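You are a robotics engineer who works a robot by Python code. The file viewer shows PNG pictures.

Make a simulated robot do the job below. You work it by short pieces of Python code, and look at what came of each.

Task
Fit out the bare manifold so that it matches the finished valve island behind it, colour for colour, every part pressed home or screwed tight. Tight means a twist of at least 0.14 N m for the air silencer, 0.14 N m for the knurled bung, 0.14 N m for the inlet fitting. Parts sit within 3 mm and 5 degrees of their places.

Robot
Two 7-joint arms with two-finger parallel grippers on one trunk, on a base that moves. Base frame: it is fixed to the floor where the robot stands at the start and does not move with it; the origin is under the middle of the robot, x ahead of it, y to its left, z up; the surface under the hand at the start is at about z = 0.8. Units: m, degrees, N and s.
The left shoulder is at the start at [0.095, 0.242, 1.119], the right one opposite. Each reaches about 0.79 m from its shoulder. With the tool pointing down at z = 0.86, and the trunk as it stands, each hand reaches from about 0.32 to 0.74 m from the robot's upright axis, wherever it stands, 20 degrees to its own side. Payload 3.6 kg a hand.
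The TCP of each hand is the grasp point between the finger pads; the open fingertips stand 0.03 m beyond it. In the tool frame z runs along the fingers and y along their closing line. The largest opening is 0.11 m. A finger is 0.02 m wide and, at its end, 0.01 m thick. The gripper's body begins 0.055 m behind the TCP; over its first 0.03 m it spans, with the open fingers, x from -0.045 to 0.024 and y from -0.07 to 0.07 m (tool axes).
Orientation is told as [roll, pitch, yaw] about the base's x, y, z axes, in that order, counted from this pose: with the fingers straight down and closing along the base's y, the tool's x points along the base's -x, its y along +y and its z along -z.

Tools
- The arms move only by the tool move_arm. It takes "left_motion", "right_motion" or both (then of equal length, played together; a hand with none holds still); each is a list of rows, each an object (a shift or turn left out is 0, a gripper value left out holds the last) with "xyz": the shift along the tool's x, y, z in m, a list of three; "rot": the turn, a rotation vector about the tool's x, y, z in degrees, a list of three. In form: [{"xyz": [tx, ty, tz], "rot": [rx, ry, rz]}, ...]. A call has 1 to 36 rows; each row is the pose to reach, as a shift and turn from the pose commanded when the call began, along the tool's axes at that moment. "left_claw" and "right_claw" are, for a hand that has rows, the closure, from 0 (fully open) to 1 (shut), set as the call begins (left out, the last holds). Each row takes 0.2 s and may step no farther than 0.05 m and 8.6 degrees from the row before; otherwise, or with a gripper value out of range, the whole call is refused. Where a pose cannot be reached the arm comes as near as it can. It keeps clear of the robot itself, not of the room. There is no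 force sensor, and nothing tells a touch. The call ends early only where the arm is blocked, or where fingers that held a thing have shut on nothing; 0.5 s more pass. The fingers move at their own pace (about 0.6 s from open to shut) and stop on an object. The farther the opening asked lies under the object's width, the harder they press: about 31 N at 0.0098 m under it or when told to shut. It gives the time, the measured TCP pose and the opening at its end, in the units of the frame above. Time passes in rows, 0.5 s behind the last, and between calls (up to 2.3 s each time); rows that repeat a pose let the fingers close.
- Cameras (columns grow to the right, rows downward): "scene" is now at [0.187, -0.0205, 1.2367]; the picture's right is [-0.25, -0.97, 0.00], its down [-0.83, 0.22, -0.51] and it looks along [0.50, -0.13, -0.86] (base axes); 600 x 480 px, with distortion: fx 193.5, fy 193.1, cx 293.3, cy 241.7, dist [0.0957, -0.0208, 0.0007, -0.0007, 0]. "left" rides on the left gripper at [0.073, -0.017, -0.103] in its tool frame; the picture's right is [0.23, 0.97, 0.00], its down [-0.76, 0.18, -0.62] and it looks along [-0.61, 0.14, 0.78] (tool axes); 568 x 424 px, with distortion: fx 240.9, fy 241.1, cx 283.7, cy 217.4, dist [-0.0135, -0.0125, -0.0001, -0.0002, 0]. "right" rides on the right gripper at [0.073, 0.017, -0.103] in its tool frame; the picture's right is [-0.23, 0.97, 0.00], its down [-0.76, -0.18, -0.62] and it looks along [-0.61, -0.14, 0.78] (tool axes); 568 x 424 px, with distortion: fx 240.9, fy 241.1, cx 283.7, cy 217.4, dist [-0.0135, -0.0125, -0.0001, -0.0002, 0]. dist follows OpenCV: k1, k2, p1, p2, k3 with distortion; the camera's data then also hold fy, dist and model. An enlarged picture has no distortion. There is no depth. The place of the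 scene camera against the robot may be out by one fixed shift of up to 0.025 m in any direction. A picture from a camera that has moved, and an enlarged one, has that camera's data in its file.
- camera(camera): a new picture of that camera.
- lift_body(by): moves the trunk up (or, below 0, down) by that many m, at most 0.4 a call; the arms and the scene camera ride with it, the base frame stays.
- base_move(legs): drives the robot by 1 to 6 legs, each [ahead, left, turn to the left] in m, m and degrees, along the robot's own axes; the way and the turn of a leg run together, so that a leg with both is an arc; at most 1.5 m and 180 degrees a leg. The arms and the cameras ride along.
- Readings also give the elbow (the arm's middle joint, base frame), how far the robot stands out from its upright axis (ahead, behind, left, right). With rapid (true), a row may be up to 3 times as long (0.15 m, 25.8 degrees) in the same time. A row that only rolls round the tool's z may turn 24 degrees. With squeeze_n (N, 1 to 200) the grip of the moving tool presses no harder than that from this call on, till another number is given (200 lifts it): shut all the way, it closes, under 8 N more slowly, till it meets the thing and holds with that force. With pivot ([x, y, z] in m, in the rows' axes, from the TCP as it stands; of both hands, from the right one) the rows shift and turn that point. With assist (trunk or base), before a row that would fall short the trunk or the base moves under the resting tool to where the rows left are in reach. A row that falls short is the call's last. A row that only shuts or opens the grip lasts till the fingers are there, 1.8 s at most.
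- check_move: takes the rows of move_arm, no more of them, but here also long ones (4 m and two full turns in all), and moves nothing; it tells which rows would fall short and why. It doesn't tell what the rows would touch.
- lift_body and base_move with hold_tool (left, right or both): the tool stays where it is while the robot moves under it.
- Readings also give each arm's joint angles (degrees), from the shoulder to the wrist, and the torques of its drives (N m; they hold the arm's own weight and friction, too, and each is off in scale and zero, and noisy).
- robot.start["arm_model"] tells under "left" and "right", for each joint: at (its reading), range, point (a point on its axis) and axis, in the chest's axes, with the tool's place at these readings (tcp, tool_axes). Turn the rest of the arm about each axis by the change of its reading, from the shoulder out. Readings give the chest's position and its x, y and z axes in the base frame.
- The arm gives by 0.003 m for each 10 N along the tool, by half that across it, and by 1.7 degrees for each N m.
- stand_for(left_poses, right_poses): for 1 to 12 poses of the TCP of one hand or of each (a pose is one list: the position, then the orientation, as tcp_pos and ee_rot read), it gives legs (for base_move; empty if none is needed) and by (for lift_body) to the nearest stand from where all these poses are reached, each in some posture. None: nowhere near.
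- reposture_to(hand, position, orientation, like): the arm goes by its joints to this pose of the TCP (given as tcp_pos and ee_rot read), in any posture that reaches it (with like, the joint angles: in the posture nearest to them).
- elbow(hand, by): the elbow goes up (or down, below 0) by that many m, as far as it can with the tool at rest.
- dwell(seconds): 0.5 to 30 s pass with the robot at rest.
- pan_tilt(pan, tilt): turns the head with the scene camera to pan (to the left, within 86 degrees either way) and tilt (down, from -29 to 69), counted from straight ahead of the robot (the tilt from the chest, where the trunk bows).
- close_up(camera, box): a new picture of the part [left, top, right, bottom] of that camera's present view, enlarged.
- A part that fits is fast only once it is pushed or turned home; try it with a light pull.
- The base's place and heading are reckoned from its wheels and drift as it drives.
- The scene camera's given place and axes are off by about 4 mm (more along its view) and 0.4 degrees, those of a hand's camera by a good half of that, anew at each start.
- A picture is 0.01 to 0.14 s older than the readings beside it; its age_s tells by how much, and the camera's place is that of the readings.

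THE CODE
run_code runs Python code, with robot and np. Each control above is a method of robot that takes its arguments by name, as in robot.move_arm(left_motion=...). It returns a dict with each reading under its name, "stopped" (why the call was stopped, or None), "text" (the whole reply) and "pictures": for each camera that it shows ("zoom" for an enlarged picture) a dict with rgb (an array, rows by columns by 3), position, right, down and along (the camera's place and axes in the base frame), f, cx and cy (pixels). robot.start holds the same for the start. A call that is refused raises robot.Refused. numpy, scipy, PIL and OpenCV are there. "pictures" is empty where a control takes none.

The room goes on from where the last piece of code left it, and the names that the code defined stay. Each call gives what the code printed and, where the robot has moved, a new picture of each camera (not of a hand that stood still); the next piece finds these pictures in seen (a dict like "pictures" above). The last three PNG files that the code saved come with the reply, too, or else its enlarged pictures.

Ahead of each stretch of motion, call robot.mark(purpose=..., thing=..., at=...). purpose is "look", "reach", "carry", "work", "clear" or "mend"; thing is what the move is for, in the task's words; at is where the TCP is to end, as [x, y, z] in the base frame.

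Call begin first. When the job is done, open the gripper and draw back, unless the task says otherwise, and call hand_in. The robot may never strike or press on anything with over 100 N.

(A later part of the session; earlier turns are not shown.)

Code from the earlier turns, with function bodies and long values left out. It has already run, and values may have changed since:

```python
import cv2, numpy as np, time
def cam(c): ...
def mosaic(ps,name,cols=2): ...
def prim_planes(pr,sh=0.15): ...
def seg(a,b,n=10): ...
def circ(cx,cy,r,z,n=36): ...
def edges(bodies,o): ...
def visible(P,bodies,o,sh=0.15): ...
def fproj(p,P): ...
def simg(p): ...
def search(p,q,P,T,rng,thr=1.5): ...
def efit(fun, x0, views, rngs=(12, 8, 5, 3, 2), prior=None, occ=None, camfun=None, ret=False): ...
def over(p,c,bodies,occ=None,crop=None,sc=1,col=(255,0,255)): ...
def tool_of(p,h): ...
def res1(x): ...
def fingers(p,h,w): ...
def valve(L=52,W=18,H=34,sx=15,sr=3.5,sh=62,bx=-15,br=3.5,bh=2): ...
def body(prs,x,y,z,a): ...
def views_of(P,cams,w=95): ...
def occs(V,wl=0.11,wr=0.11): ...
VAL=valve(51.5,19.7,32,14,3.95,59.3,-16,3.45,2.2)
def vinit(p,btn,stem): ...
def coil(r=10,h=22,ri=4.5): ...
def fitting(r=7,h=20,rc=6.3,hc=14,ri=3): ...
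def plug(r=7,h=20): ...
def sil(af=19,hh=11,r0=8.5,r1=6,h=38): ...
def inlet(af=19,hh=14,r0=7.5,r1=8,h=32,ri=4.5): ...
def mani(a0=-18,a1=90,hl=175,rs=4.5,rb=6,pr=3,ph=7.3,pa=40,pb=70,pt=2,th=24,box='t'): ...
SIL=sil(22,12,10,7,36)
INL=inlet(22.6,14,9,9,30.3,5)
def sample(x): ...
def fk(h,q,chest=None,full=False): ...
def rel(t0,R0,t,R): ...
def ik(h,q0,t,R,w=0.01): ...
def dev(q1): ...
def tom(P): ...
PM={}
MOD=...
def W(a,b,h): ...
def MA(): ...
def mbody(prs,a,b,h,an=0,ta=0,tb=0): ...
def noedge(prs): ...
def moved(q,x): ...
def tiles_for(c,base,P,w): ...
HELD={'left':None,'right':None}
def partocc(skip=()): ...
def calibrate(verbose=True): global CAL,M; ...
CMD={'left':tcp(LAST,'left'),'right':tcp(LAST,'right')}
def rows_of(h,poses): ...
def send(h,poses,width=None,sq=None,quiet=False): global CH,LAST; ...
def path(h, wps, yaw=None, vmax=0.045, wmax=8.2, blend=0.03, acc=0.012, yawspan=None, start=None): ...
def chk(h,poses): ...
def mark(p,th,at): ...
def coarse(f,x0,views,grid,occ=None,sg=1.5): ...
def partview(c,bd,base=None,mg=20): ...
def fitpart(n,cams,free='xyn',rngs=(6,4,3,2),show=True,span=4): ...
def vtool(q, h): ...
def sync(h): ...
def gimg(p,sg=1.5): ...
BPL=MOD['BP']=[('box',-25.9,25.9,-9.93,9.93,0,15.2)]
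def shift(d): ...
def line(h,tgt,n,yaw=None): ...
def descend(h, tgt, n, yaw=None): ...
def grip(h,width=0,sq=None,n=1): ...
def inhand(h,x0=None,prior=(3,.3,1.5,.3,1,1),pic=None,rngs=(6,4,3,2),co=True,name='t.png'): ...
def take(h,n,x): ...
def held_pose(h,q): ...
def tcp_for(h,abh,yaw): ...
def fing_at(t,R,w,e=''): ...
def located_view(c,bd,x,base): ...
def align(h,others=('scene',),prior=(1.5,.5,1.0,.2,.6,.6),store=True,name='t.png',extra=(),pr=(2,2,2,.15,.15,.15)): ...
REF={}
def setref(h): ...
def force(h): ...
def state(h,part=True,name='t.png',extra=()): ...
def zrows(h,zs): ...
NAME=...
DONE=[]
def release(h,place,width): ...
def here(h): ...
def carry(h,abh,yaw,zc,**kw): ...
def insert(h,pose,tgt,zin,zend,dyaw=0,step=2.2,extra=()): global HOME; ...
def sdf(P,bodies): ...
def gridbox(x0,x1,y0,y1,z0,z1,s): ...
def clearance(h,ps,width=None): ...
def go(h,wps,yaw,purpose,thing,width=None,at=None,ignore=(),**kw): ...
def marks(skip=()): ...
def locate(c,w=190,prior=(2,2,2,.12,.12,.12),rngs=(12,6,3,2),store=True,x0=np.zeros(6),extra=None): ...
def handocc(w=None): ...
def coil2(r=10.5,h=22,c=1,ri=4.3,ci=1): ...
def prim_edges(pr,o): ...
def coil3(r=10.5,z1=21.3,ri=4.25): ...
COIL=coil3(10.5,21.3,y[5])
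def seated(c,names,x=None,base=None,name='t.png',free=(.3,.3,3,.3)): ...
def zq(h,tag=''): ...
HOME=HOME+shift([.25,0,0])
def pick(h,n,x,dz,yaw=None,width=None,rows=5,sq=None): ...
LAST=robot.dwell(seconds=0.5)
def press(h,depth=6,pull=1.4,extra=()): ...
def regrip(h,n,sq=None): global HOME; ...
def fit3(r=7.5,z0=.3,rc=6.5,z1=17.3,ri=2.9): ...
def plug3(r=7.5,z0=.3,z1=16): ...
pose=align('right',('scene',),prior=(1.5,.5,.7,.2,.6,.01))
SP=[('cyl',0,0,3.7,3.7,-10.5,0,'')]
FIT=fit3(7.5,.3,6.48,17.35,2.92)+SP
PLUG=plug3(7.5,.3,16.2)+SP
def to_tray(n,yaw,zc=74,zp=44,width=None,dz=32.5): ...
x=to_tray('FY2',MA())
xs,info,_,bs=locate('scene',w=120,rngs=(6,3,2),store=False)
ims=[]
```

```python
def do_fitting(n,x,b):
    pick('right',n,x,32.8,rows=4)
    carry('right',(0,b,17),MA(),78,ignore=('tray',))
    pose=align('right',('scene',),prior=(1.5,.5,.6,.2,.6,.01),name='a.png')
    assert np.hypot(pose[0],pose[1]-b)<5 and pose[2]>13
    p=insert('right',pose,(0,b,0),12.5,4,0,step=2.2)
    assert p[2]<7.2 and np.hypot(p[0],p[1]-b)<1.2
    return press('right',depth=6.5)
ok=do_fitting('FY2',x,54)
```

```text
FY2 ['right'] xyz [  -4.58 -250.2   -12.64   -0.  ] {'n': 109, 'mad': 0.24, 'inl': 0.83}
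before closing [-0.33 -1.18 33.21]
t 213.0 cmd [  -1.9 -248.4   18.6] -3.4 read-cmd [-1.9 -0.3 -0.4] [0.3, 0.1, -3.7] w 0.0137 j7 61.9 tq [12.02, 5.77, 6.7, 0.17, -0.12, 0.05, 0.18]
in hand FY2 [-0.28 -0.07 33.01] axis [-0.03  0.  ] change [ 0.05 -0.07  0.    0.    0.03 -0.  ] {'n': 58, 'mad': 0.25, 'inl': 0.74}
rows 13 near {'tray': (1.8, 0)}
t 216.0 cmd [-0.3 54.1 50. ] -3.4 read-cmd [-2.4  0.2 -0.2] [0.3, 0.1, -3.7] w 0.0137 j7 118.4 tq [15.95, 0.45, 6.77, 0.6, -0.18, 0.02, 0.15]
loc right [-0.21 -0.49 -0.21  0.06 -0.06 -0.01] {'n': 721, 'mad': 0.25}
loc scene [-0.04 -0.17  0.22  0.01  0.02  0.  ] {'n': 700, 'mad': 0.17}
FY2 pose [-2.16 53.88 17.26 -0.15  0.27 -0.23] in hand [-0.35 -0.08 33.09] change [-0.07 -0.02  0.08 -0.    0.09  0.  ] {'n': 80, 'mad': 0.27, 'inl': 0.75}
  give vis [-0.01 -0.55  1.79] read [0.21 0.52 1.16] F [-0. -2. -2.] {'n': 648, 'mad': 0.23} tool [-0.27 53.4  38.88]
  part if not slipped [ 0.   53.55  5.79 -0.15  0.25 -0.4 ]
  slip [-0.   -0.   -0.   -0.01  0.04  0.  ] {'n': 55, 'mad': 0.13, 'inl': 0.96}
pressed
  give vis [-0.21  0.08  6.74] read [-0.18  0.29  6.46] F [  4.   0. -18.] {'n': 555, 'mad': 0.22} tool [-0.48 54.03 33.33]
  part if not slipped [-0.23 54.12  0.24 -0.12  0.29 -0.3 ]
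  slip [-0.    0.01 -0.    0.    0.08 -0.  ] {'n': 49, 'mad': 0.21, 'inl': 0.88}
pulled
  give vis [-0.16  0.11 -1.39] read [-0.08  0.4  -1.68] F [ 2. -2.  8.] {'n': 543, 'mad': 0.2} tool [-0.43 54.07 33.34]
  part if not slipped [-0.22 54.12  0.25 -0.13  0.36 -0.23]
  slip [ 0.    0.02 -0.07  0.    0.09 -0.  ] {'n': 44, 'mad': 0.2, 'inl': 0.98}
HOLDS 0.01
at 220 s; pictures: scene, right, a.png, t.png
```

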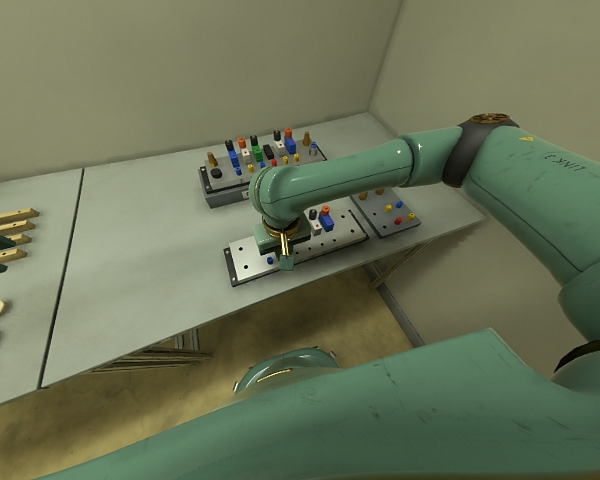

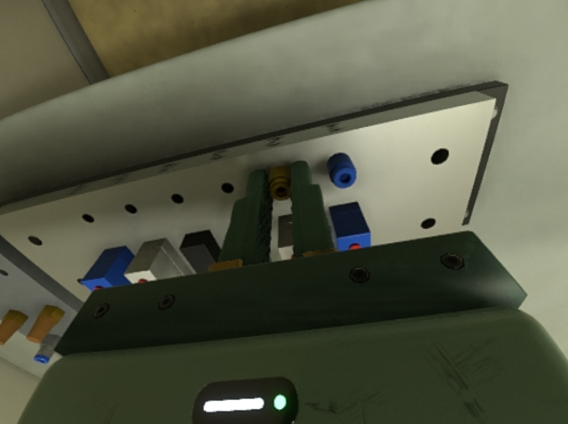

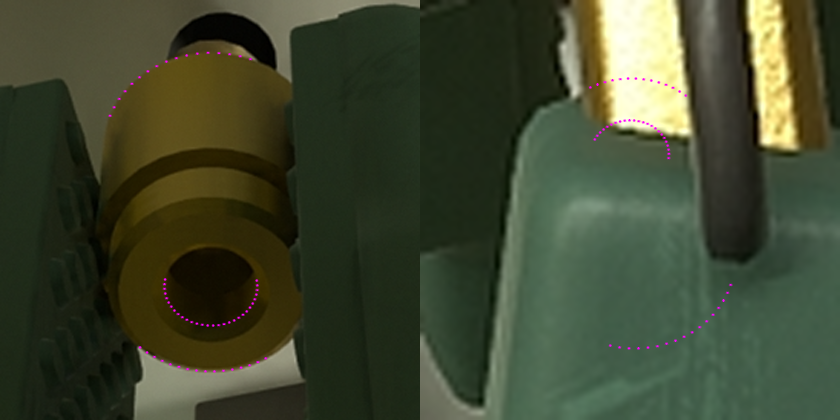

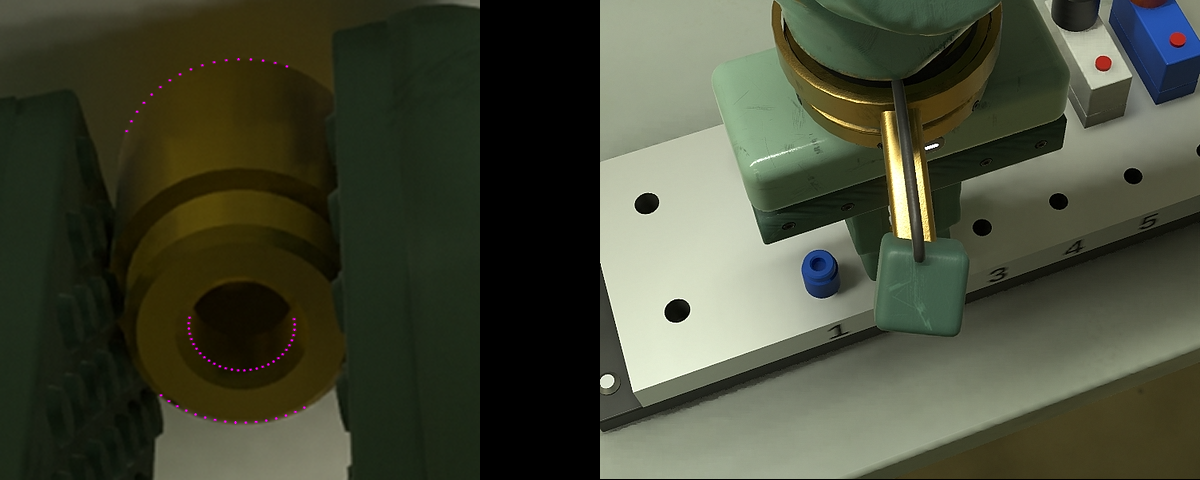

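```python
def do_fitting(n,x,b,others=(),zc=80):
    assert fitpart.info['n']>70 and fitpart.info['mad']<.5
    pick('right',n,x,32.8,rows=4)
    carry('right',(0,b,17),MA(),zc,ignore=('tray',))
    pose=align('right',others,prior=(1.5,.5,.6 if others else .1,.2,.4,.01),name='a.png')
    assert np.hypot(pose[0],pose[1]-b)<5 and pose[2]>13
    p=insert('right',pose,(0,b,0),12.5,4,0,step=2.2)
    assert p[2]<7.2 and np.hypot(p[0],p[1]-b)<1.2
    return press('right',depth=6.5)
release('right',[0,54,0,0],26)
x=to_tray('FB2',MA())
ok=do_fitting('FB2',x,18)
```

```text
rows 14 near {'FB1': (5.8, 0), 'FY2': (5.2, 0), 'manifold': (6.8, 0), 'W2': (11.0, 5), 'B2': (9.3, 6)}
t 223.7 cmd [  46. -330.   44.] -3.4 read-cmd [-0.7  0.6  1.2] [0.1, -0.2, -3.7] w 0.0254 j7 45.4 tq [13.42, 7.12, 7.18, -0.1, -0.17, 0.04, 0.16]
FB2 ['right'] xyz [  44.99 -329.9   -13.42    0.  ] {'n': 110, 'mad': 0.11, 'inl': 0.96}
[  44.0272 -329.8378   44.9408]
FB2 ['right'] xyz [  44.96 -329.94  -12.36    0.  ] {'n': 109, 'mad': 0.14, 'inl': 0.89}
before closing [ 1.4   0.29 32.52]
t 225.5 cmd [  47.  -330.1   18.4] -3.4 read-cmd [0.  0.3 1.4] [0.2, -0.2, -3.6] w 0.0137 j7 43.0 tq [14.22, 7.7, 7.69, -0.31, -0.3, -0.08, 0.1]
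in hand FB2 [ 1.3   0.03 32.66] axis [-0.06  0.06] change [-0.1   0.03  0.    0.06  0.06  0.  ] {'n': 62, 'mad': 0.24, 'inl': 0.77}
rows 14 near {'tray': (2.0, 0)}
t 228.6 cmd [ 1.3 18.  49.7] -3.4 read-cmd [ 0.8 -1.1  0.6] [0.1, -0.1, -3.6] w 0.0137 j7 114.0 tq [15.76, 1.01, 6.81, 0.65, -0.16, 0.03, 0.11]
loc right [ 1.06 -0.36 -0.04  0.08 -0.    0.05] {'n': 1223, 'mad': 0.36}
FB2 pose [ 0.97 17.51 17.42 -0.17  0.04  0.04] in hand [ 1.24  0.   32.67] change [-0.06 -0.02  0.01  0.06  0.01 -0.  ] {'n': 65, 'mad': 0.17, 'inl': 0.92}
  give vis [-0.17  0.03  0.71] read [-0.15  1.55 -0.18] F [ 1.  0. -1.] {'n': 1112, 'mad': 0.38} tool [ 1.06 17.98 37.38]
  part if not slipped [-0.18 18.03  4.71 -0.09  0.05  0.03]
  slip [-0.02 -0.01  0.03 -0.    0.02  0.  ] {'n': 63, 'mad': 0.11, 'inl': 1.0}
pressed
  give vis [-0.59  0.18  7.41] read [0.76 1.3  6.72] F [  2.   2. -17.] {'n': 907, 'mad': 0.32} tool [ 0.64 18.13 33.58]
  part if not slipped [-0.53 18.2   0.91 -0.11 -0.06  0.  ]
  slip [-0.03 -0.02  0.13 -0.    0.02  0.  ] {'n': 57, 'mad': 0.17, 'inl': 0.98}
pulled
  give vis [-0.53  0.15 -1.4 ] read [ 0.77  1.2  -2.09] F [1. 0. 4.] {'n': 909, 'mad': 0.34} tool [ 0.7  18.1  33.59]
  part if not slipped [-0.53 18.18  0.91 -0.11  0.04 -0.  ]
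  slip [-0.01 -0.02  0.05 -0.    0.03  0.  ] {'n': 56, 'mad': 0.18, 'inl': 0.98}
HOLDS 0.01
at 233 s; pictures: scene, right, a.png, t.png
```

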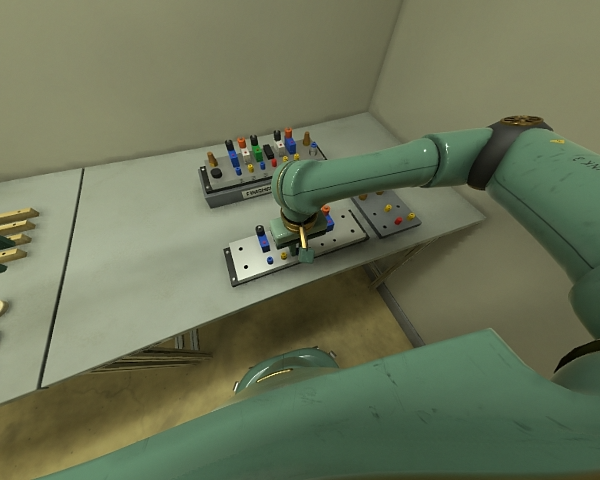

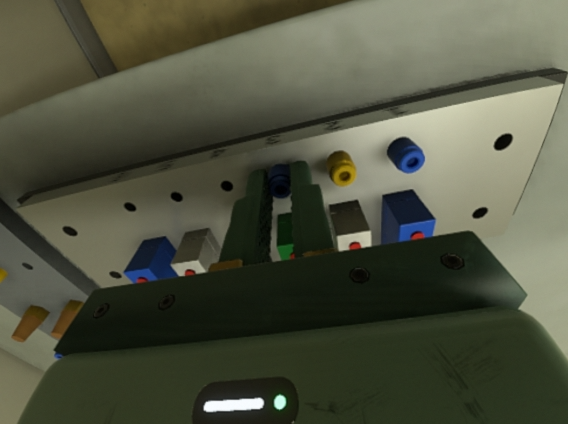

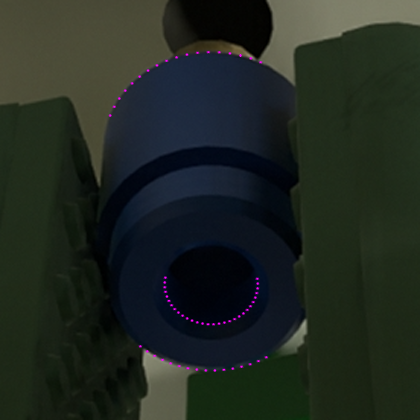

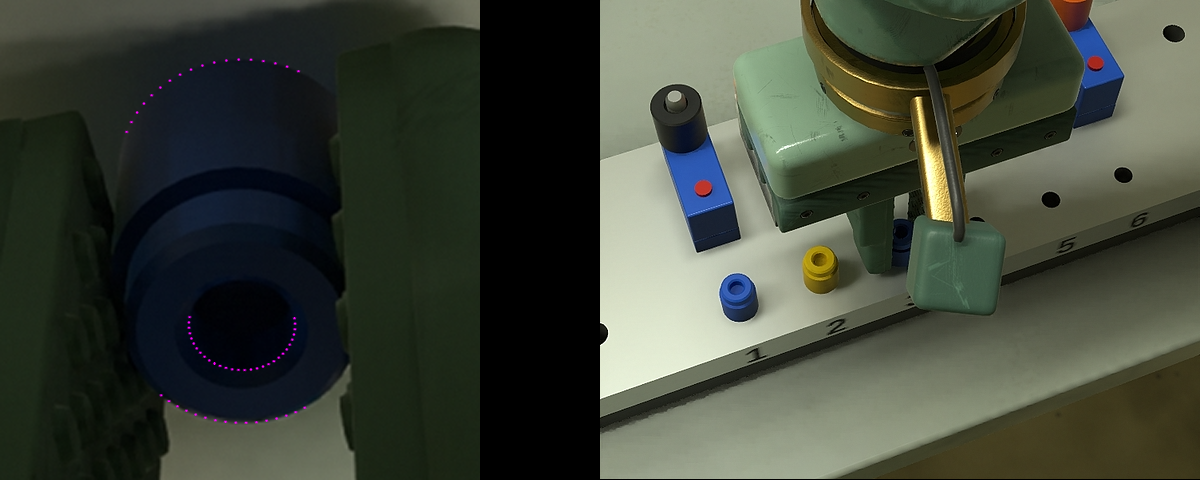

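```python
release('right',[0,18,0,0],26)
x=to_tray('FR',MA())
seated('scene',['FB1','FY2','FB2'],name='s.png',free=(.1,.1,3,.01))
ok=do_fitting('FR',x,-18)
```

```text
rows 12 near {'FB2': (5.3, 0), 'FY2': (5.8, 0), 'manifold': (7.1, 0)}
t 236.2 cmd [  -4. -290.   44.] -3.4 read-cmd [-0.2 -0.  -0.9] [0.1, -0.1, -3.6] w 0.0256 j7 54.7 tq [11.54, 6.97, 7.15, 0.24, -0.17, 0.0, 0.15]
FR ['right'] xyz [  -3.5  -289.13  -15.28    0.  ] {'n': 77, 'mad': 0.47, 'inl': 0.75}
[  -4.559  -288.8878   43.8338]
scene FB1 [-0.01 89.94  0.02  0.  ] {'n': 110, 'mad': 0.11, 'inl': 0.95}
scene FY2 [-0.02 53.93 -0.02 -0.  ] {'n': 110, 'mad': 0.1, 'inl': 0.96}
scene FB2 [-0.03 17.93 -0.03 -0.  ] {'n': 110, 'mad': 0.14, 'inl': 0.96}
FR ['right'] xyz [  -3.61 -290.29  -14.54    0.  ] {'n': 80, 'mad': 0.22, 'inl': 0.89}
before closing [ 0.73  0.69 31.84]
t 238.0 cmd [  -2.9 -290.2   17.7] -3.4 read-cmd [ 0.9  0.2 -0.2] [0.2, -0.1, -3.6] w 0.0136 j7 52.8 tq [12.53, 7.2, 7.04, 0.0, -0.16, -0.12, 0.12]
in hand FR [ 0.56 -0.39 32.3 ] axis [-0.04 -0.  ] change [-0.16 -0.39 -0.02 -0.    0.04 -0.  ] {'n': 25, 'mad': 0.17, 'inl': 0.88}
rows 12 near {'tray': (1.7, 0)}
t 240.8 cmd [  0.6 -17.6  49.3] -3.4 read-cmd [-0.1  0.5 -0.6] [0.1, -0.1, -3.6] w 0.0136 j7 109.1 tq [15.7, 1.58, 6.77, 0.6, -0.09, 0.01, 0.16]
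loc right [ 0.85  0.03 -0.34 -0.02 -0.01 -0.02] {'n': 1185, 'mad': 0.35}
FR pose [  0.05 -18.39  17.    -0.12   0.18  -0.12] in hand [ 0.52 -0.39 32.3 ] change [-0.04  0.   -0.   -0.01  0.02  0.  ] {'n': 26, 'mad': 0.14, 'inl': 0.85}
  give vis [-0.03  0.36  0.26] read [ 0.68  0.75 -0.8 ] F [-1.  2. -2.] {'n': 1040, 'mad': 0.35} tool [  0.56 -17.32  36.56]
  part if not slipped [ -0.01 -17.66   4.26  -0.17   0.13  -0.09]
  slip [ 0.02  0.01 -0.02 -0.    0.05 -0.  ] {'n': 26, 'mad': 0.2, 'inl': 0.85}
pressed
  give vis [ 0.33 -0.13  5.45] read [ 0.48 -0.86  4.8 ] F [  0.   3. -15.] {'n': 637, 'mad': 0.32} tool [  0.92 -17.81  31.25]
  part if not slipped [  0.37 -18.16  -1.05  -0.07   0.11  -0.07]
  slip [ 0.01  0.01 -0.03 -0.    0.01  0.  ] {'n': 21, 'mad': 0.1, 'inl': 0.86}
pulled
  give vis [ 0.33 -0.22 -1.39] read [ 0.48 -0.96 -2.05] F [-5.  1.  7.] {'n': 642, 'mad': 0.33} tool [  0.92 -17.89  31.25]
  part if not slipped [  0.38 -18.19  -1.04  -0.13   0.1   -0.17]
  slip [ 0.01  0.01 -0.02 -0.    0.02  0.  ] {'n': 20, 'mad': 0.17, 'inl': 0.8}
HOLDS 0.0
at 245 s; pictures: scene, right, s.png, a.png, t.png
```

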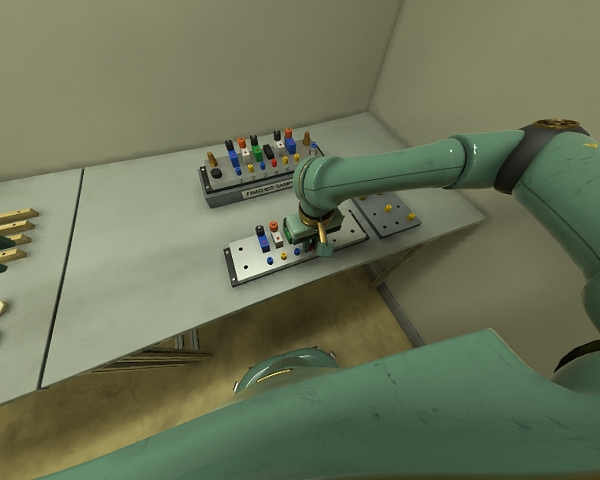

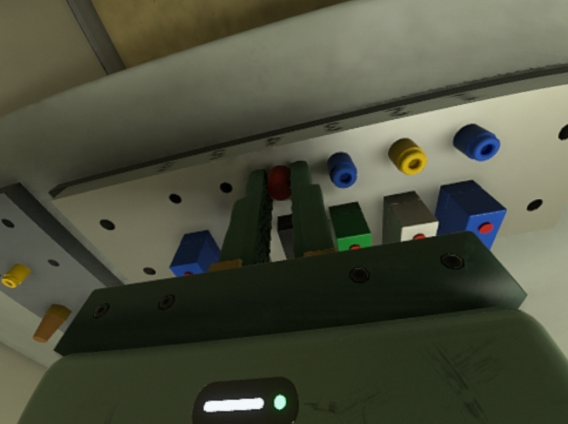

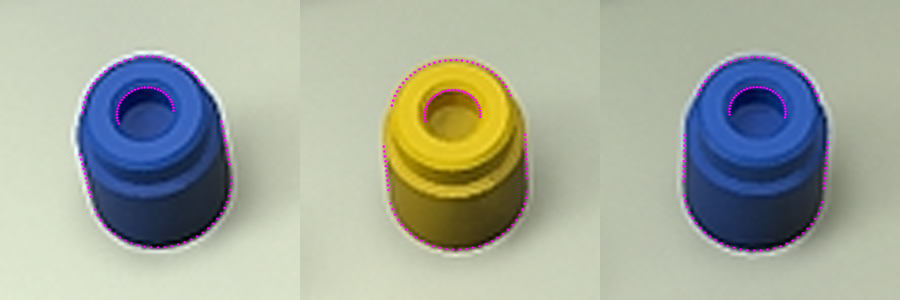

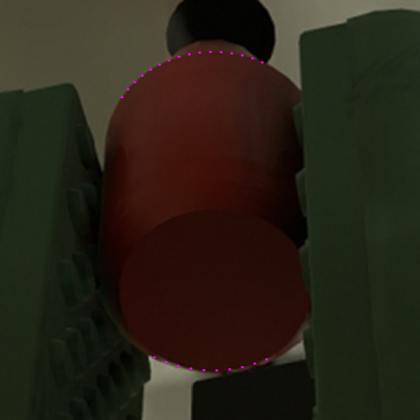

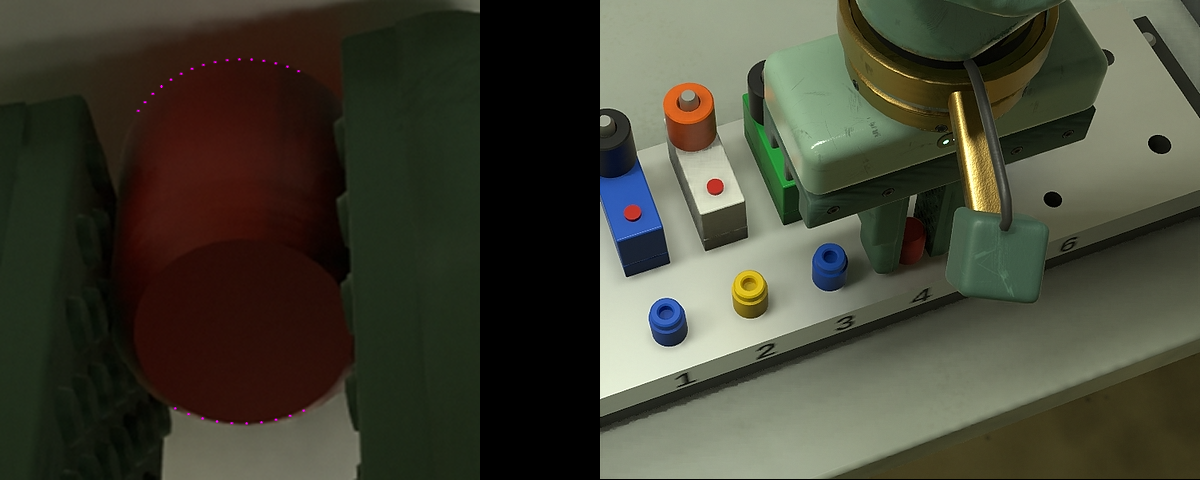

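```python
release('right',[0,-18,0,0],26)
x=to_tray('FY3',MA())
seated('scene',['FR'],name=None,free=(.1,.1,3,.01))
ok=do_fitting('FY3',x,-54,others=('scene',))
```

```text
rows 12 near {'FB2': (5.4, 0), 'FR': (5.0, 0), 'manifold': (4.8, 0)}
t 248.9 cmd [  -4. -330.   44.] -3.4 read-cmd [-1.3  2.5 -1.8] [0.1, -0.1, -3.6] w 0.0256 j7 46.7 tq [10.64, 6.93, 7.02, -0.03, -0.13, 0.02, 0.12]
FY3 ['right'] xyz [  -4.42 -330.44  -13.7     0.  ] {'n': 107, 'mad': 0.2, 'inl': 0.86}
[  -6.0778 -328.6649   42.4812]
scene FR [ -0.04 -18.07  -0.34   0.  ] {'n': 80, 'mad': 0.09, 'inl': 1.0}
FY3 ['right'] xyz [  -4.82 -329.76  -13.54    0.  ] {'n': 110, 'mad': 0.16, 'inl': 0.89}
before closing [-0.07  0.58 33.9 ]
t 250.7 cmd [  -2.3 -331.8   20.6] -3.4 read-cmd [-2.3  0.9  1. ] [0.1, -0.1, -3.6] w 0.0133 j7 44.5 tq [11.71, 7.67, 7.0, -0.1, -0.09, -0.01, 0.1]
in hand FY3 [ 0.12  0.04 33.37] axis [0.05 0.02] change [ 0.19  0.04  0.02  0.02 -0.05  0.  ] {'n': 56, 'mad': 0.19, 'inl': 0.68}
rows 12 near {'tray': (3.6, 0)}
t 253.6 cmd [  0.1 -54.   50.4] -3.4 read-cmd [-0.8  1.3 -1.7] [0.0, -0.1, -3.4] w 0.0133 j7 103.9 tq [14.68, 2.62, 6.72, 0.91, -0.05, 0.0, 0.1]
loc right [ 2.95 -0.85  1.12 -0.06  0.12  0.  ] {'n': 1325, 'mad': 0.42}
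loc scene [ 0.53  0.14  0.15 -0.02  0.06 -0.01] {'n': 814, 'mad': 0.22}
FY3 pose [ -0.56 -52.48  16.25  -0.14   0.21  -0.07] in hand [-0.13 -0.03 33.81] change [-0.25 -0.07  0.44  0.    0.06  0.  ] {'n': 74, 'mad': 0.24, 'inl': 0.88}
  give vis [-0.3  -0.19  0.46] read [-0.05 -0.35  0.35] F [ 1. -1. -1.] {'n': 996, 'mad': 0.39} tool [ -0.32 -54.22  38.26]
  part if not slipped [ -0.36 -54.13   4.46  -0.09   0.3   -0.19]
  slip [-0.    0.01 -0.07  0.    0.09  0.  ] {'n': 53, 'mad': 0.15, 'inl': 0.92}
pressed
  give vis [-0.47  0.4   7.29] read [-0.68  0.21  7.45] F [  3.   2. -20.] {'n': 1062, 'mad': 0.44} tool [ -0.49 -53.63  34.6 ]
  part if not slipped [ -0.47 -53.6    0.79  -0.11   0.21  -0.08]
  slip [-0.01 -0.02  0.01 -0.    0.03  0.  ] {'n': 51, 'mad': 0.18, 'inl': 0.88}
pulled
  give vis [-0.41 -0.29  0.45] read [0.31 0.47 1.26] F [ 1. -2. -2.] {'n': 995, 'mad': 0.38} tool [ -0.43 -54.32  36.46]
  part if not slipped [ -0.39 -54.2    2.65  -0.08   0.17  -0.23]
  slip [ 0.   -0.01 -0.06 -0.    0.07  0.  ] {'n': 52, 'mad': 0.21, 'inl': 0.94}
LOOSE 1.85
at 258 s; pictures: scene, right, a.png, t.png
```

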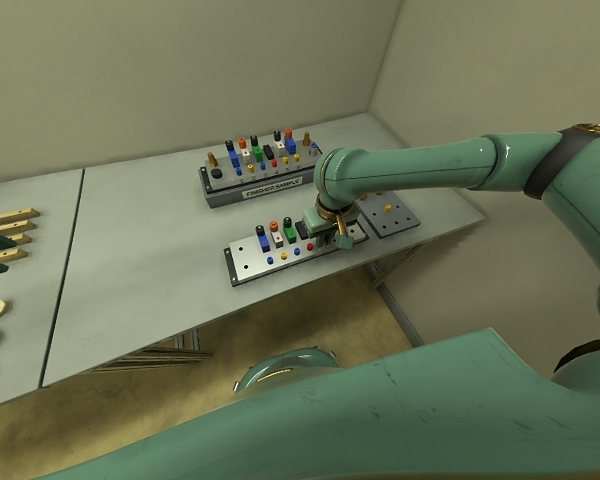

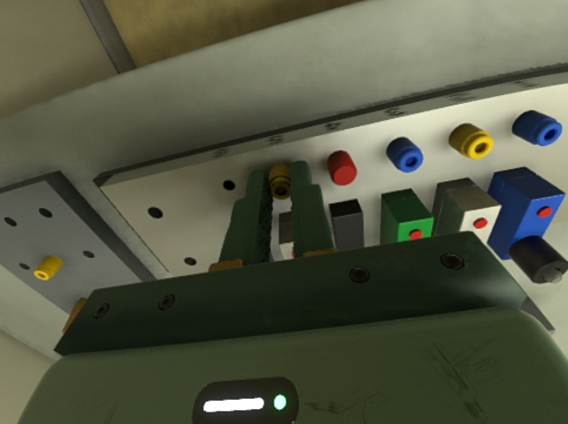

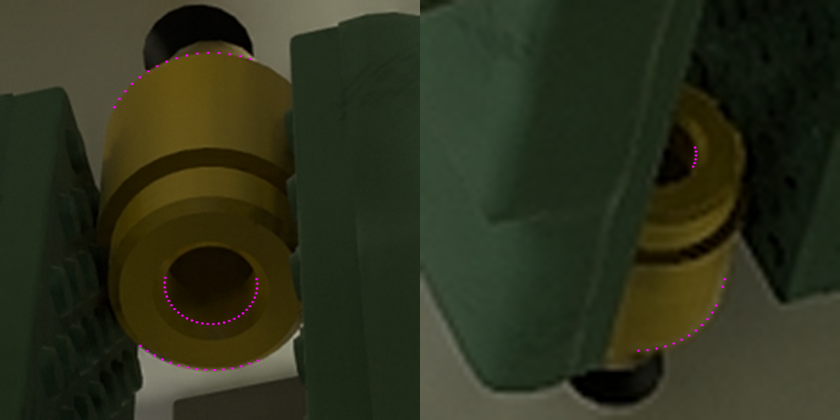

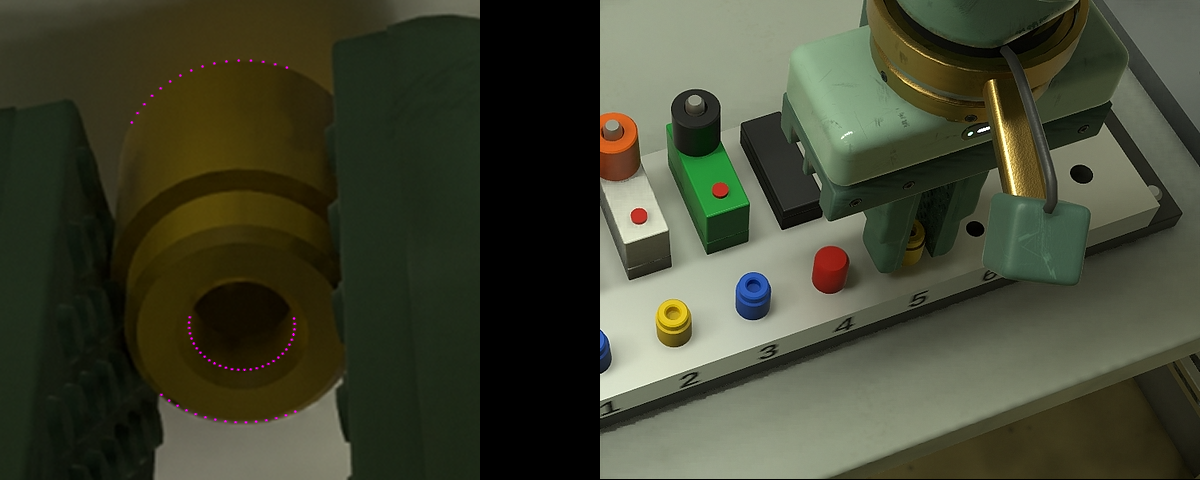

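```python
mark('mend','yellow fitting',HOME)
HOME=HOME+shift([-.1,.2,.75])
send('right',zrows('right',[5,10,14,16]),quiet=True);zq('right')
for z in([14,11.5,9.5,8],[7,6],[5],[4],[3],[2],[1],[0],[-1.5]):
    send('right',zrows('right',z),quiet=True);zq('right')
state('right')
```

```text
t 259.5 cmd 16.0 part [  0.23 -55.05  16.82] give [ 0.32 -1.24  0.07] F [-0.3 -0.5 -0.4] age 0.035
 t 260.5 cmd 8.0 part [ -0.22 -53.92   8.84] give [-0.1  -0.16  0.09] F [ 1.5  0.3 -2.7] age 0.051
 t 261.3 cmd 6.0 part [ -0.62 -54.01   6.87] give [-0.48 -0.23  0.12] F [ 0.6 -0.6 -2.1] age 0.035
 t 261.9 cmd 5.0 part [ -0.28 -54.18   6.23] give [-0.18 -0.44  0.48] F [ 0.5 -1.3 -1.9] age 0.034
 t 262.3 cmd 4.0 part [ -0.21 -53.94   4.91] give [-0.08 -0.19  0.16] F [ 1.2 -0.4 -2.6] age 0.051
 t 262.7 cmd 3.0 part [ -0.15 -54.02   4.69] give [-0.02 -0.26  0.94] F [ 1.2 -1.2 -2.6] age 0.051
 t 263.1 cmd 2.0 part [ -0.23 -54.24   3.52] give [-0.16 -0.56  0.77] F [ 1.3 -1.8 -2.9] age 0.051
 t 263.6 cmd 1.0 part [ -0.26 -54.26   2.35] give [-0.19 -0.58  0.6 ] F [ 1.1 -1.9 -3.7] age 0.051
 t 264.1 cmd 0.0 part [ -0.24 -54.28   1.95] give [-0.18 -0.6   1.2 ] F [ 1.3 -2.2 -3.7] age 0.051
 t 264.5 cmd -1.5 part [ -0.23 -54.27   1.64] give [-0.17 -0.6   2.39] F [ 0.7 -2.1 -4.6] age 0.034
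  give vis [-0.17 -0.6   2.39] read [0.45 1.18 2.9 ] F [ 1. -2. -5.] {'n': 975, 'mad': 0.39} tool [ -0.28 -54.43  35.45]
  part if not slipped [ -0.23 -54.27   1.64  -0.08   0.16  -0.29]
  slip [-0.    0.   -0.05  0.    0.09  0.  ] {'n': 51, 'mad': 0.19, 'inl': 0.92}
at 264 s; pictures: scene, t.png
```

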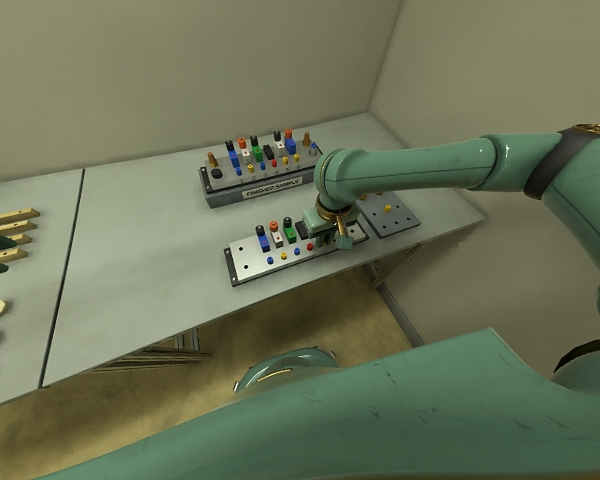

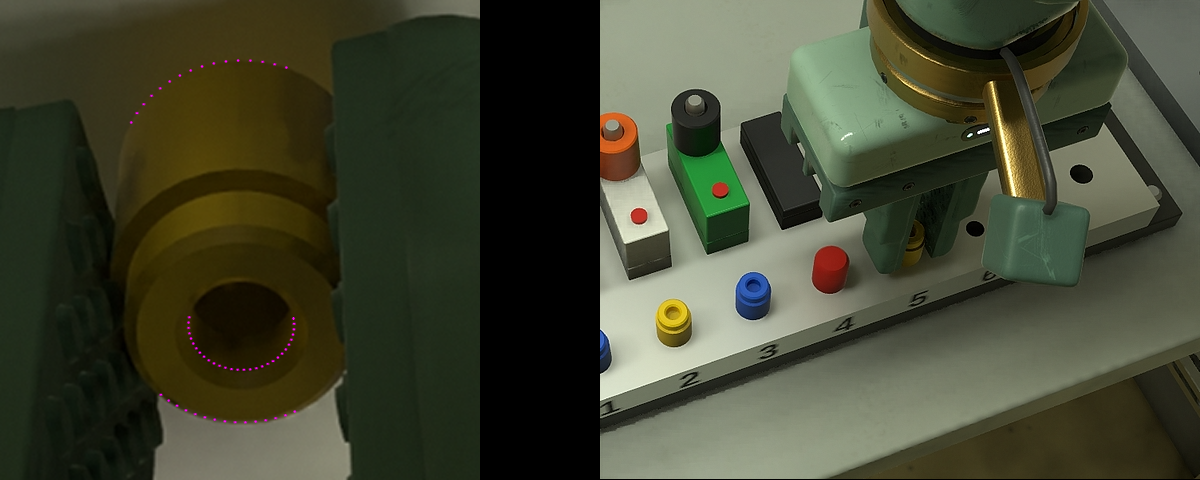

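```python
mark('work','yellow fitting',HOME)
for z in([-3],[-5,-7,-7.5]):
    send('right',zrows('right',z),quiet=True);p1,d=zq('right')
zs=-7.5+d[2]
send('right',zrows('right',[-4,zs-1,zs+.9,zs+1.0]),quiet=True);p2,d=zq('right');state('right')
```

```text
t 265.1 cmd -3.0 part [ -0.48 -53.69   0.78] give [-0.39 -0.01  3.03] F [-0.2 -4.2 -7. ] age 0.034
 t 265.9 cmd -7.5 part [ -0.48 -53.65   0.79] give [-0.37  0.12  7.54] F [  3.6   0.1 -23.4] age 0.05
 t 266.8 cmd 1.04 part [ -0.47 -53.66   0.79] give [-0.31  0.08 -1.  ] F [ 0.6 -2.  -1. ] age 0.05
  give vis [-0.31  0.09 -1.  ] read [ 0.78  0.79 -0.54] F [ 1. -2. -1.] {'n': 1105, 'mad': 0.45} tool [ -0.42 -53.74  34.6 ]
  part if not slipped [ -0.48 -53.66   0.79  -0.06   0.32  -0.16]
  slip [ 0.   -0.01 -0.09 -0.    0.06  0.  ] {'n': 50, 'mad': 0.13, 'inl': 0.9}
at 267 s; pictures: scene, t.png
```

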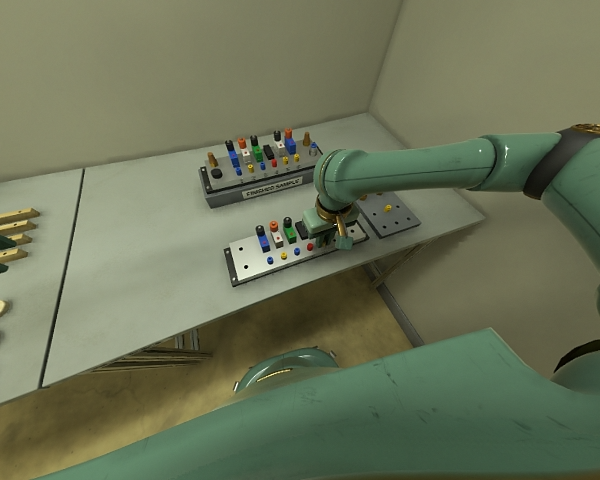

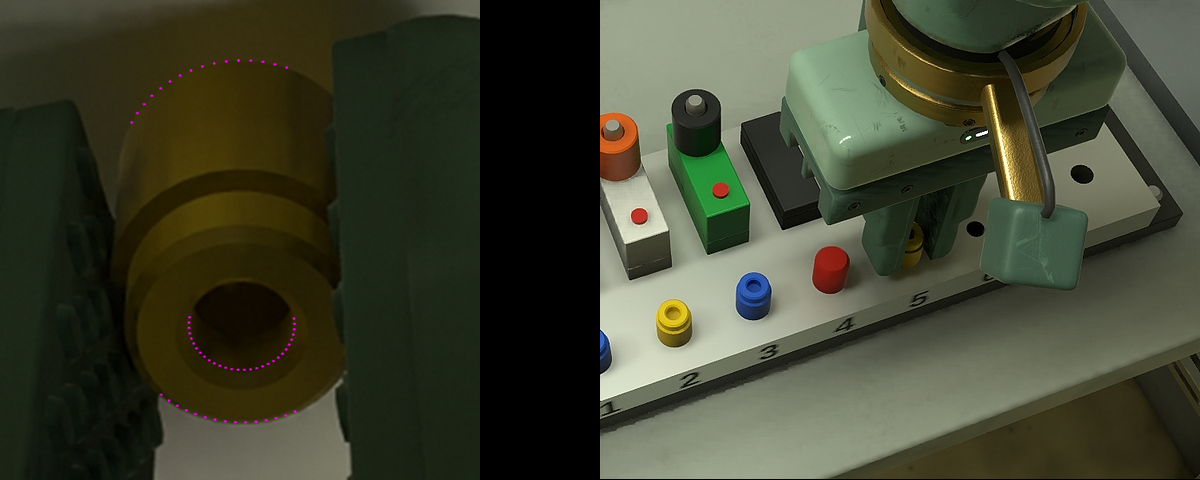

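```python
def release(h,place,width,relax=0):
    n=HELD[h][0]; mark('clear',NAME[n],CMD[h][0]); send(h,[(CMD[h][0]-[0,0,relax/1e3],CMD[h][1])],width=width,quiet=True)
    if abs(LAST[h+'_width']*1e3-width)>2: send(h,[CMD[h]],width=width,quiet=True)
    PM[n]=np.array(place,float); HELD[h]=None; DONE.append(n); CMD[h]=(CMD[h][0]+shift(REF[h]['off']),CMD[h][1]); REF[h]['off']=np.zeros(3)
release('right',[0,-54,0,0],26,relax=1.2)
x=to_tray('FY1',MA());xinfo=fitpart.info
def survey(c,w=100):
    global DONE
    keep=DONE; DONE=[]; xs,info,_,bs=locate(c,w=w,rngs=(10,6,3,2),store=False,prior=(2,2,2,.2,.2,.2)); DONE=keep; print(xs,info); ims=[]
    for n in sorted(DONE,key=lambda n:(PM[n][0],-PM[n][1])):
        a,b,h,an=PM[n]; md=MOD[n]; oc=handocc()+partocc([n])
        if md is VAL: md=[('cyl',0,0,3.5,3.5,32,34.2,'t'),('arc',3.5,32,-1,70)]; a-=16
        if md is COIL: md=COIL[:3]
        f=lambda y:[mbody(md,*y)]; p=located_view(c,f([a,b,h,an])[0],xs,bs)
        y,info=efit(f,[a,b,h,an],[(None,p)],occ=oc,prior=(3,3,.005,5 if md in(BPL,SIL,INL) else .005),rngs=(5,3,2)); print(c,n,(y-[a,b,h,an]).round(2),info); ims.append(over(p,None,f(y),occ=oc,crop=200))
    mosaic(ims,'s.png',7)
survey('scene')
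```

```text
rows 10 near {'FR': (5.7, 0), 'FY3': (4.9, 0), 'manifold': (6.7, 0)}
t 270.5 cmd [  46. -290.   44.] -3.4 read-cmd [-0.3  0.4 -0.3] [0.1, -0.1, -3.5] w 0.0252 j7 52.8 tq [14.06, 6.81, 7.33, 0.37, -0.11, 0.04, 0.14]
FY1 ['right'] xyz [  45.62 -289.8   -13.91   -0.  ] {'n': 107, 'mad': 0.14, 'inl': 0.93}
[  45.6548 -290.82     43.1593]
[ 0.3593  0.1717  0.0769 -0.0267  0.0488 -0.0104] {'n': 233, 'mad': 0.1}
scene FB1 [-0.08 -0.07  0.    0.  ] {'n': 110, 'mad': 0.11, 'inl': 0.95}
scene FY2 [-0.09 -0.05  0.    0.  ] {'n': 110, 'mad': 0.11, 'inl': 0.95}
scene FB2 [-0.1  0.   0.   0. ] {'n': 110, 'mad': 0.09, 'inl': 0.97}
scene FR [-0.24  0.1  -0.    0.  ] {'n': 80, 'mad': 0.13, 'inl': 1.0}
scene FY3 [-0.13  0.03 -0.   -0.  ] {'n': 110, 'mad': 0.11, 'inl': 0.97}
scene B1 [-0.07 -0.04 -0.    0.  ] {'n': 66, 'mad': 0.21, 'inl': 0.98}
scene W1 [-0.08  0.16 -0.    0.  ] {'n': 65, 'mad': 0.27, 'inl': 0.92}
scene G [-0.08 -0.23 -0.   -0.  ] {'n': 66, 'mad': 0.14, 'inl': 0.98}
scene BP [ 0.33 -0.15 -0.   -0.37] {'n': 144, 'mad': 0.22, 'inl': 0.91}
scene W2 [ 0.03  0.16 -0.    0.  ] {'n': 65, 'mad': 0.25, 'inl': 0.92}
scene B2 [-0.06  0.17 -0.   -0.  ] {'n': 66, 'mad': 0.32, 'inl': 0.95}
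scene K3 [-0.3   0.11 -0.    0.  ] {'n': 51, 'mad': 0.1, 'inl': 1.0}
scene O2 [ 0.26  0.2  -0.    0.  ] {'n': 53, 'mad': 0.12, 'inl': 1.0}
scene K2 [-0.32 -0.52 -0.   -0.  ] {'n': 50, 'mad': 0.08, 'inl': 0.96}
scene K1 [ 0.08  0.52 -0.   -0.  ] {'n': 56, 'mad': 0.14, 'inl': 1.0}
scene O1 [ 0.23  0.18 -0.    0.  ] {'n': 53, 'mad': 0.17, 'inl': 1.0}
at 271 s; pictures: scene, right, t.png, s.png
```

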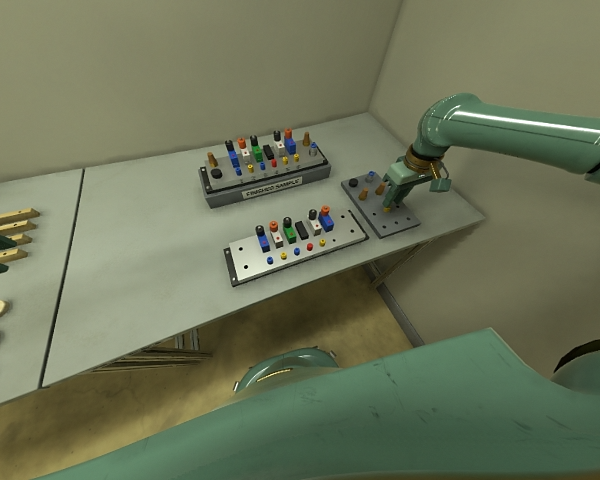

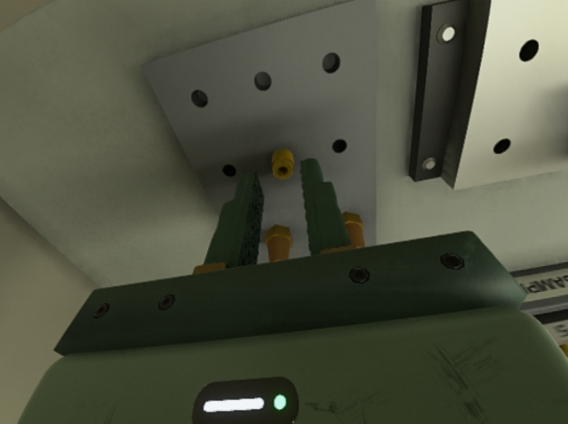

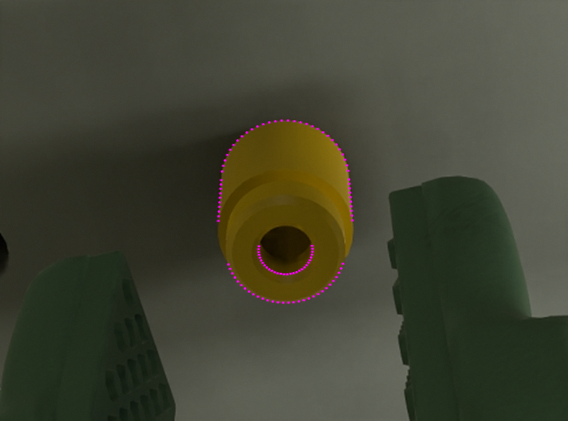

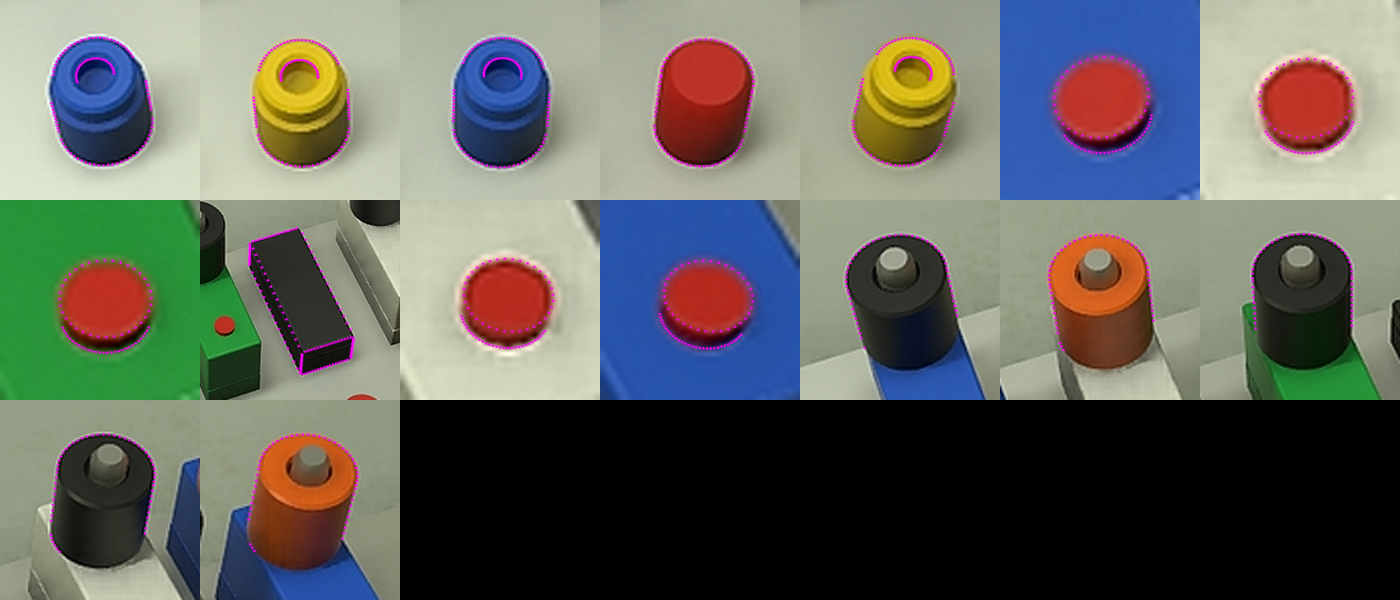

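```python
def press(h,depth=6,pull=1.0,extra=()):
    z0=(CMD[h][0]-HOME)[2]*1e3; mark('work',NAME[HELD[h][0]],HOME)
    send(h,zrows(h,list(np.linspace(z0,-depth+.8,max(2,int(np.ceil((z0+depth)/2.0))))[1:])+[-depth]),quiet=True); print('pressed'); p1=state(h)
    if p1[2]-state.slip[2]>press.h+1.3: raise RuntimeError('not home')
    zs=-depth+state.d[2]
    send(h,zrows(h,[(zs-depth)/2,zs-.8,zs+pull-.1,zs+pull]),quiet=True); print('pulled'); p2=state(h)
    ok=(p2[2]-p1[2])<0.15; print('HOLDS' if ok else 'LOOSE',round(p2[2]-p1[2],2)); return ok
press.h=0;fitpart.info=xinfo
ok=do_fitting('FY1',x,-90,others=('scene',))
```

```text
FY1 ['right'] xyz [  44.34 -289.79  -13.43   -0.  ] {'n': 110, 'mad': 0.2, 'inl': 0.85}
before closing [-0.21 -0.04 33.85]
t 272.3 cmd [  46.  -289.    19.7] -3.4 read-cmd [0.6 0.1 0.3] [0.2, 0.1, -3.5] w 0.0137 j7 51.2 tq [13.68, 6.8, 7.03, 0.23, -0.03, 0.01, 0.15]
in hand FY1 [ 0.58  0.07 33.35] axis [0.08 0.03] change [ 0.79  0.07  0.03  0.03 -0.08  0.  ] {'n': 60, 'mad': 0.14, 'inl': 0.83}
rows 11 near {'tray': (2.5, 0)}
t 274.9 cmd [  0.6 -90.1  50.4] -3.4 read-cmd [ 0.6 -1.1 -1.5] [0.2, 0.1, -3.5] w 0.0137 j7 96.8 tq [13.79, 3.47, 6.78, 0.74, -0.14, 0.07, 0.09]
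loc right [ 0.34  0.42 -0.36  0.09  0.13  0.05] {'n': 682, 'mad': 0.38}
loc scene [ 0.47  0.08  0.21 -0.03  0.06 -0.01] {'n': 869, 'mad': 0.24}
FY1 pose [ -0.03 -90.64  15.84   0.01   0.11  -0.32] in hand [ 0.31  0.   33.89] change [-0.27 -0.07  0.54 -0.02  0.   -0.  ] {'n': 78, 'mad': 0.21, 'inl': 0.94}
  give vis [-0.04 -0.03  1.58] read [-1.69  0.36  1.84] F [ 2. -0. -2.] {'n': 767, 'mad': 0.34} tool [  0.37 -90.23  39.47]
  part if not slipped [ -0.13 -90.04   5.58   0.01   0.27  -0.31]
  slip [-0.01 -0.    0.01  0.    0.05  0.  ] {'n': 61, 'mad': 0.1, 'inl': 0.95}
pressed
  give vis [-0.55  0.26  7.3 ] read [-0.04  1.26  7.84] F [  4.   2. -20.] {'n': 770, 'mad': 0.32} tool [ -0.14 -89.94  34.69]
  part if not slipped [ -0.54 -89.8    0.8    0.01   0.09  -0.22]
  slip [-0.02 -0.03  0.02 -0.    0.   -0.  ] {'n': 51, 'mad': 0.23, 'inl': 0.96}
pulled
  give vis [-0.46  0.23 -0.96] read [ 0.07  1.17 -0.46] F [-1. -1.  9.] {'n': 764, 'mad': 0.33} tool [ -0.05 -89.97  34.73]
  part if not slipped [ -0.54 -89.8    0.85  -0.02   0.24  -0.28]
  slip [-0.01 -0.03  0.06 -0.01  0.03 -0.  ] {'n': 62, 'mad': 0.14, 'inl': 0.95}
HOLDS 0.04
at 279 s; pictures: scene, right, a.png, t.png
```

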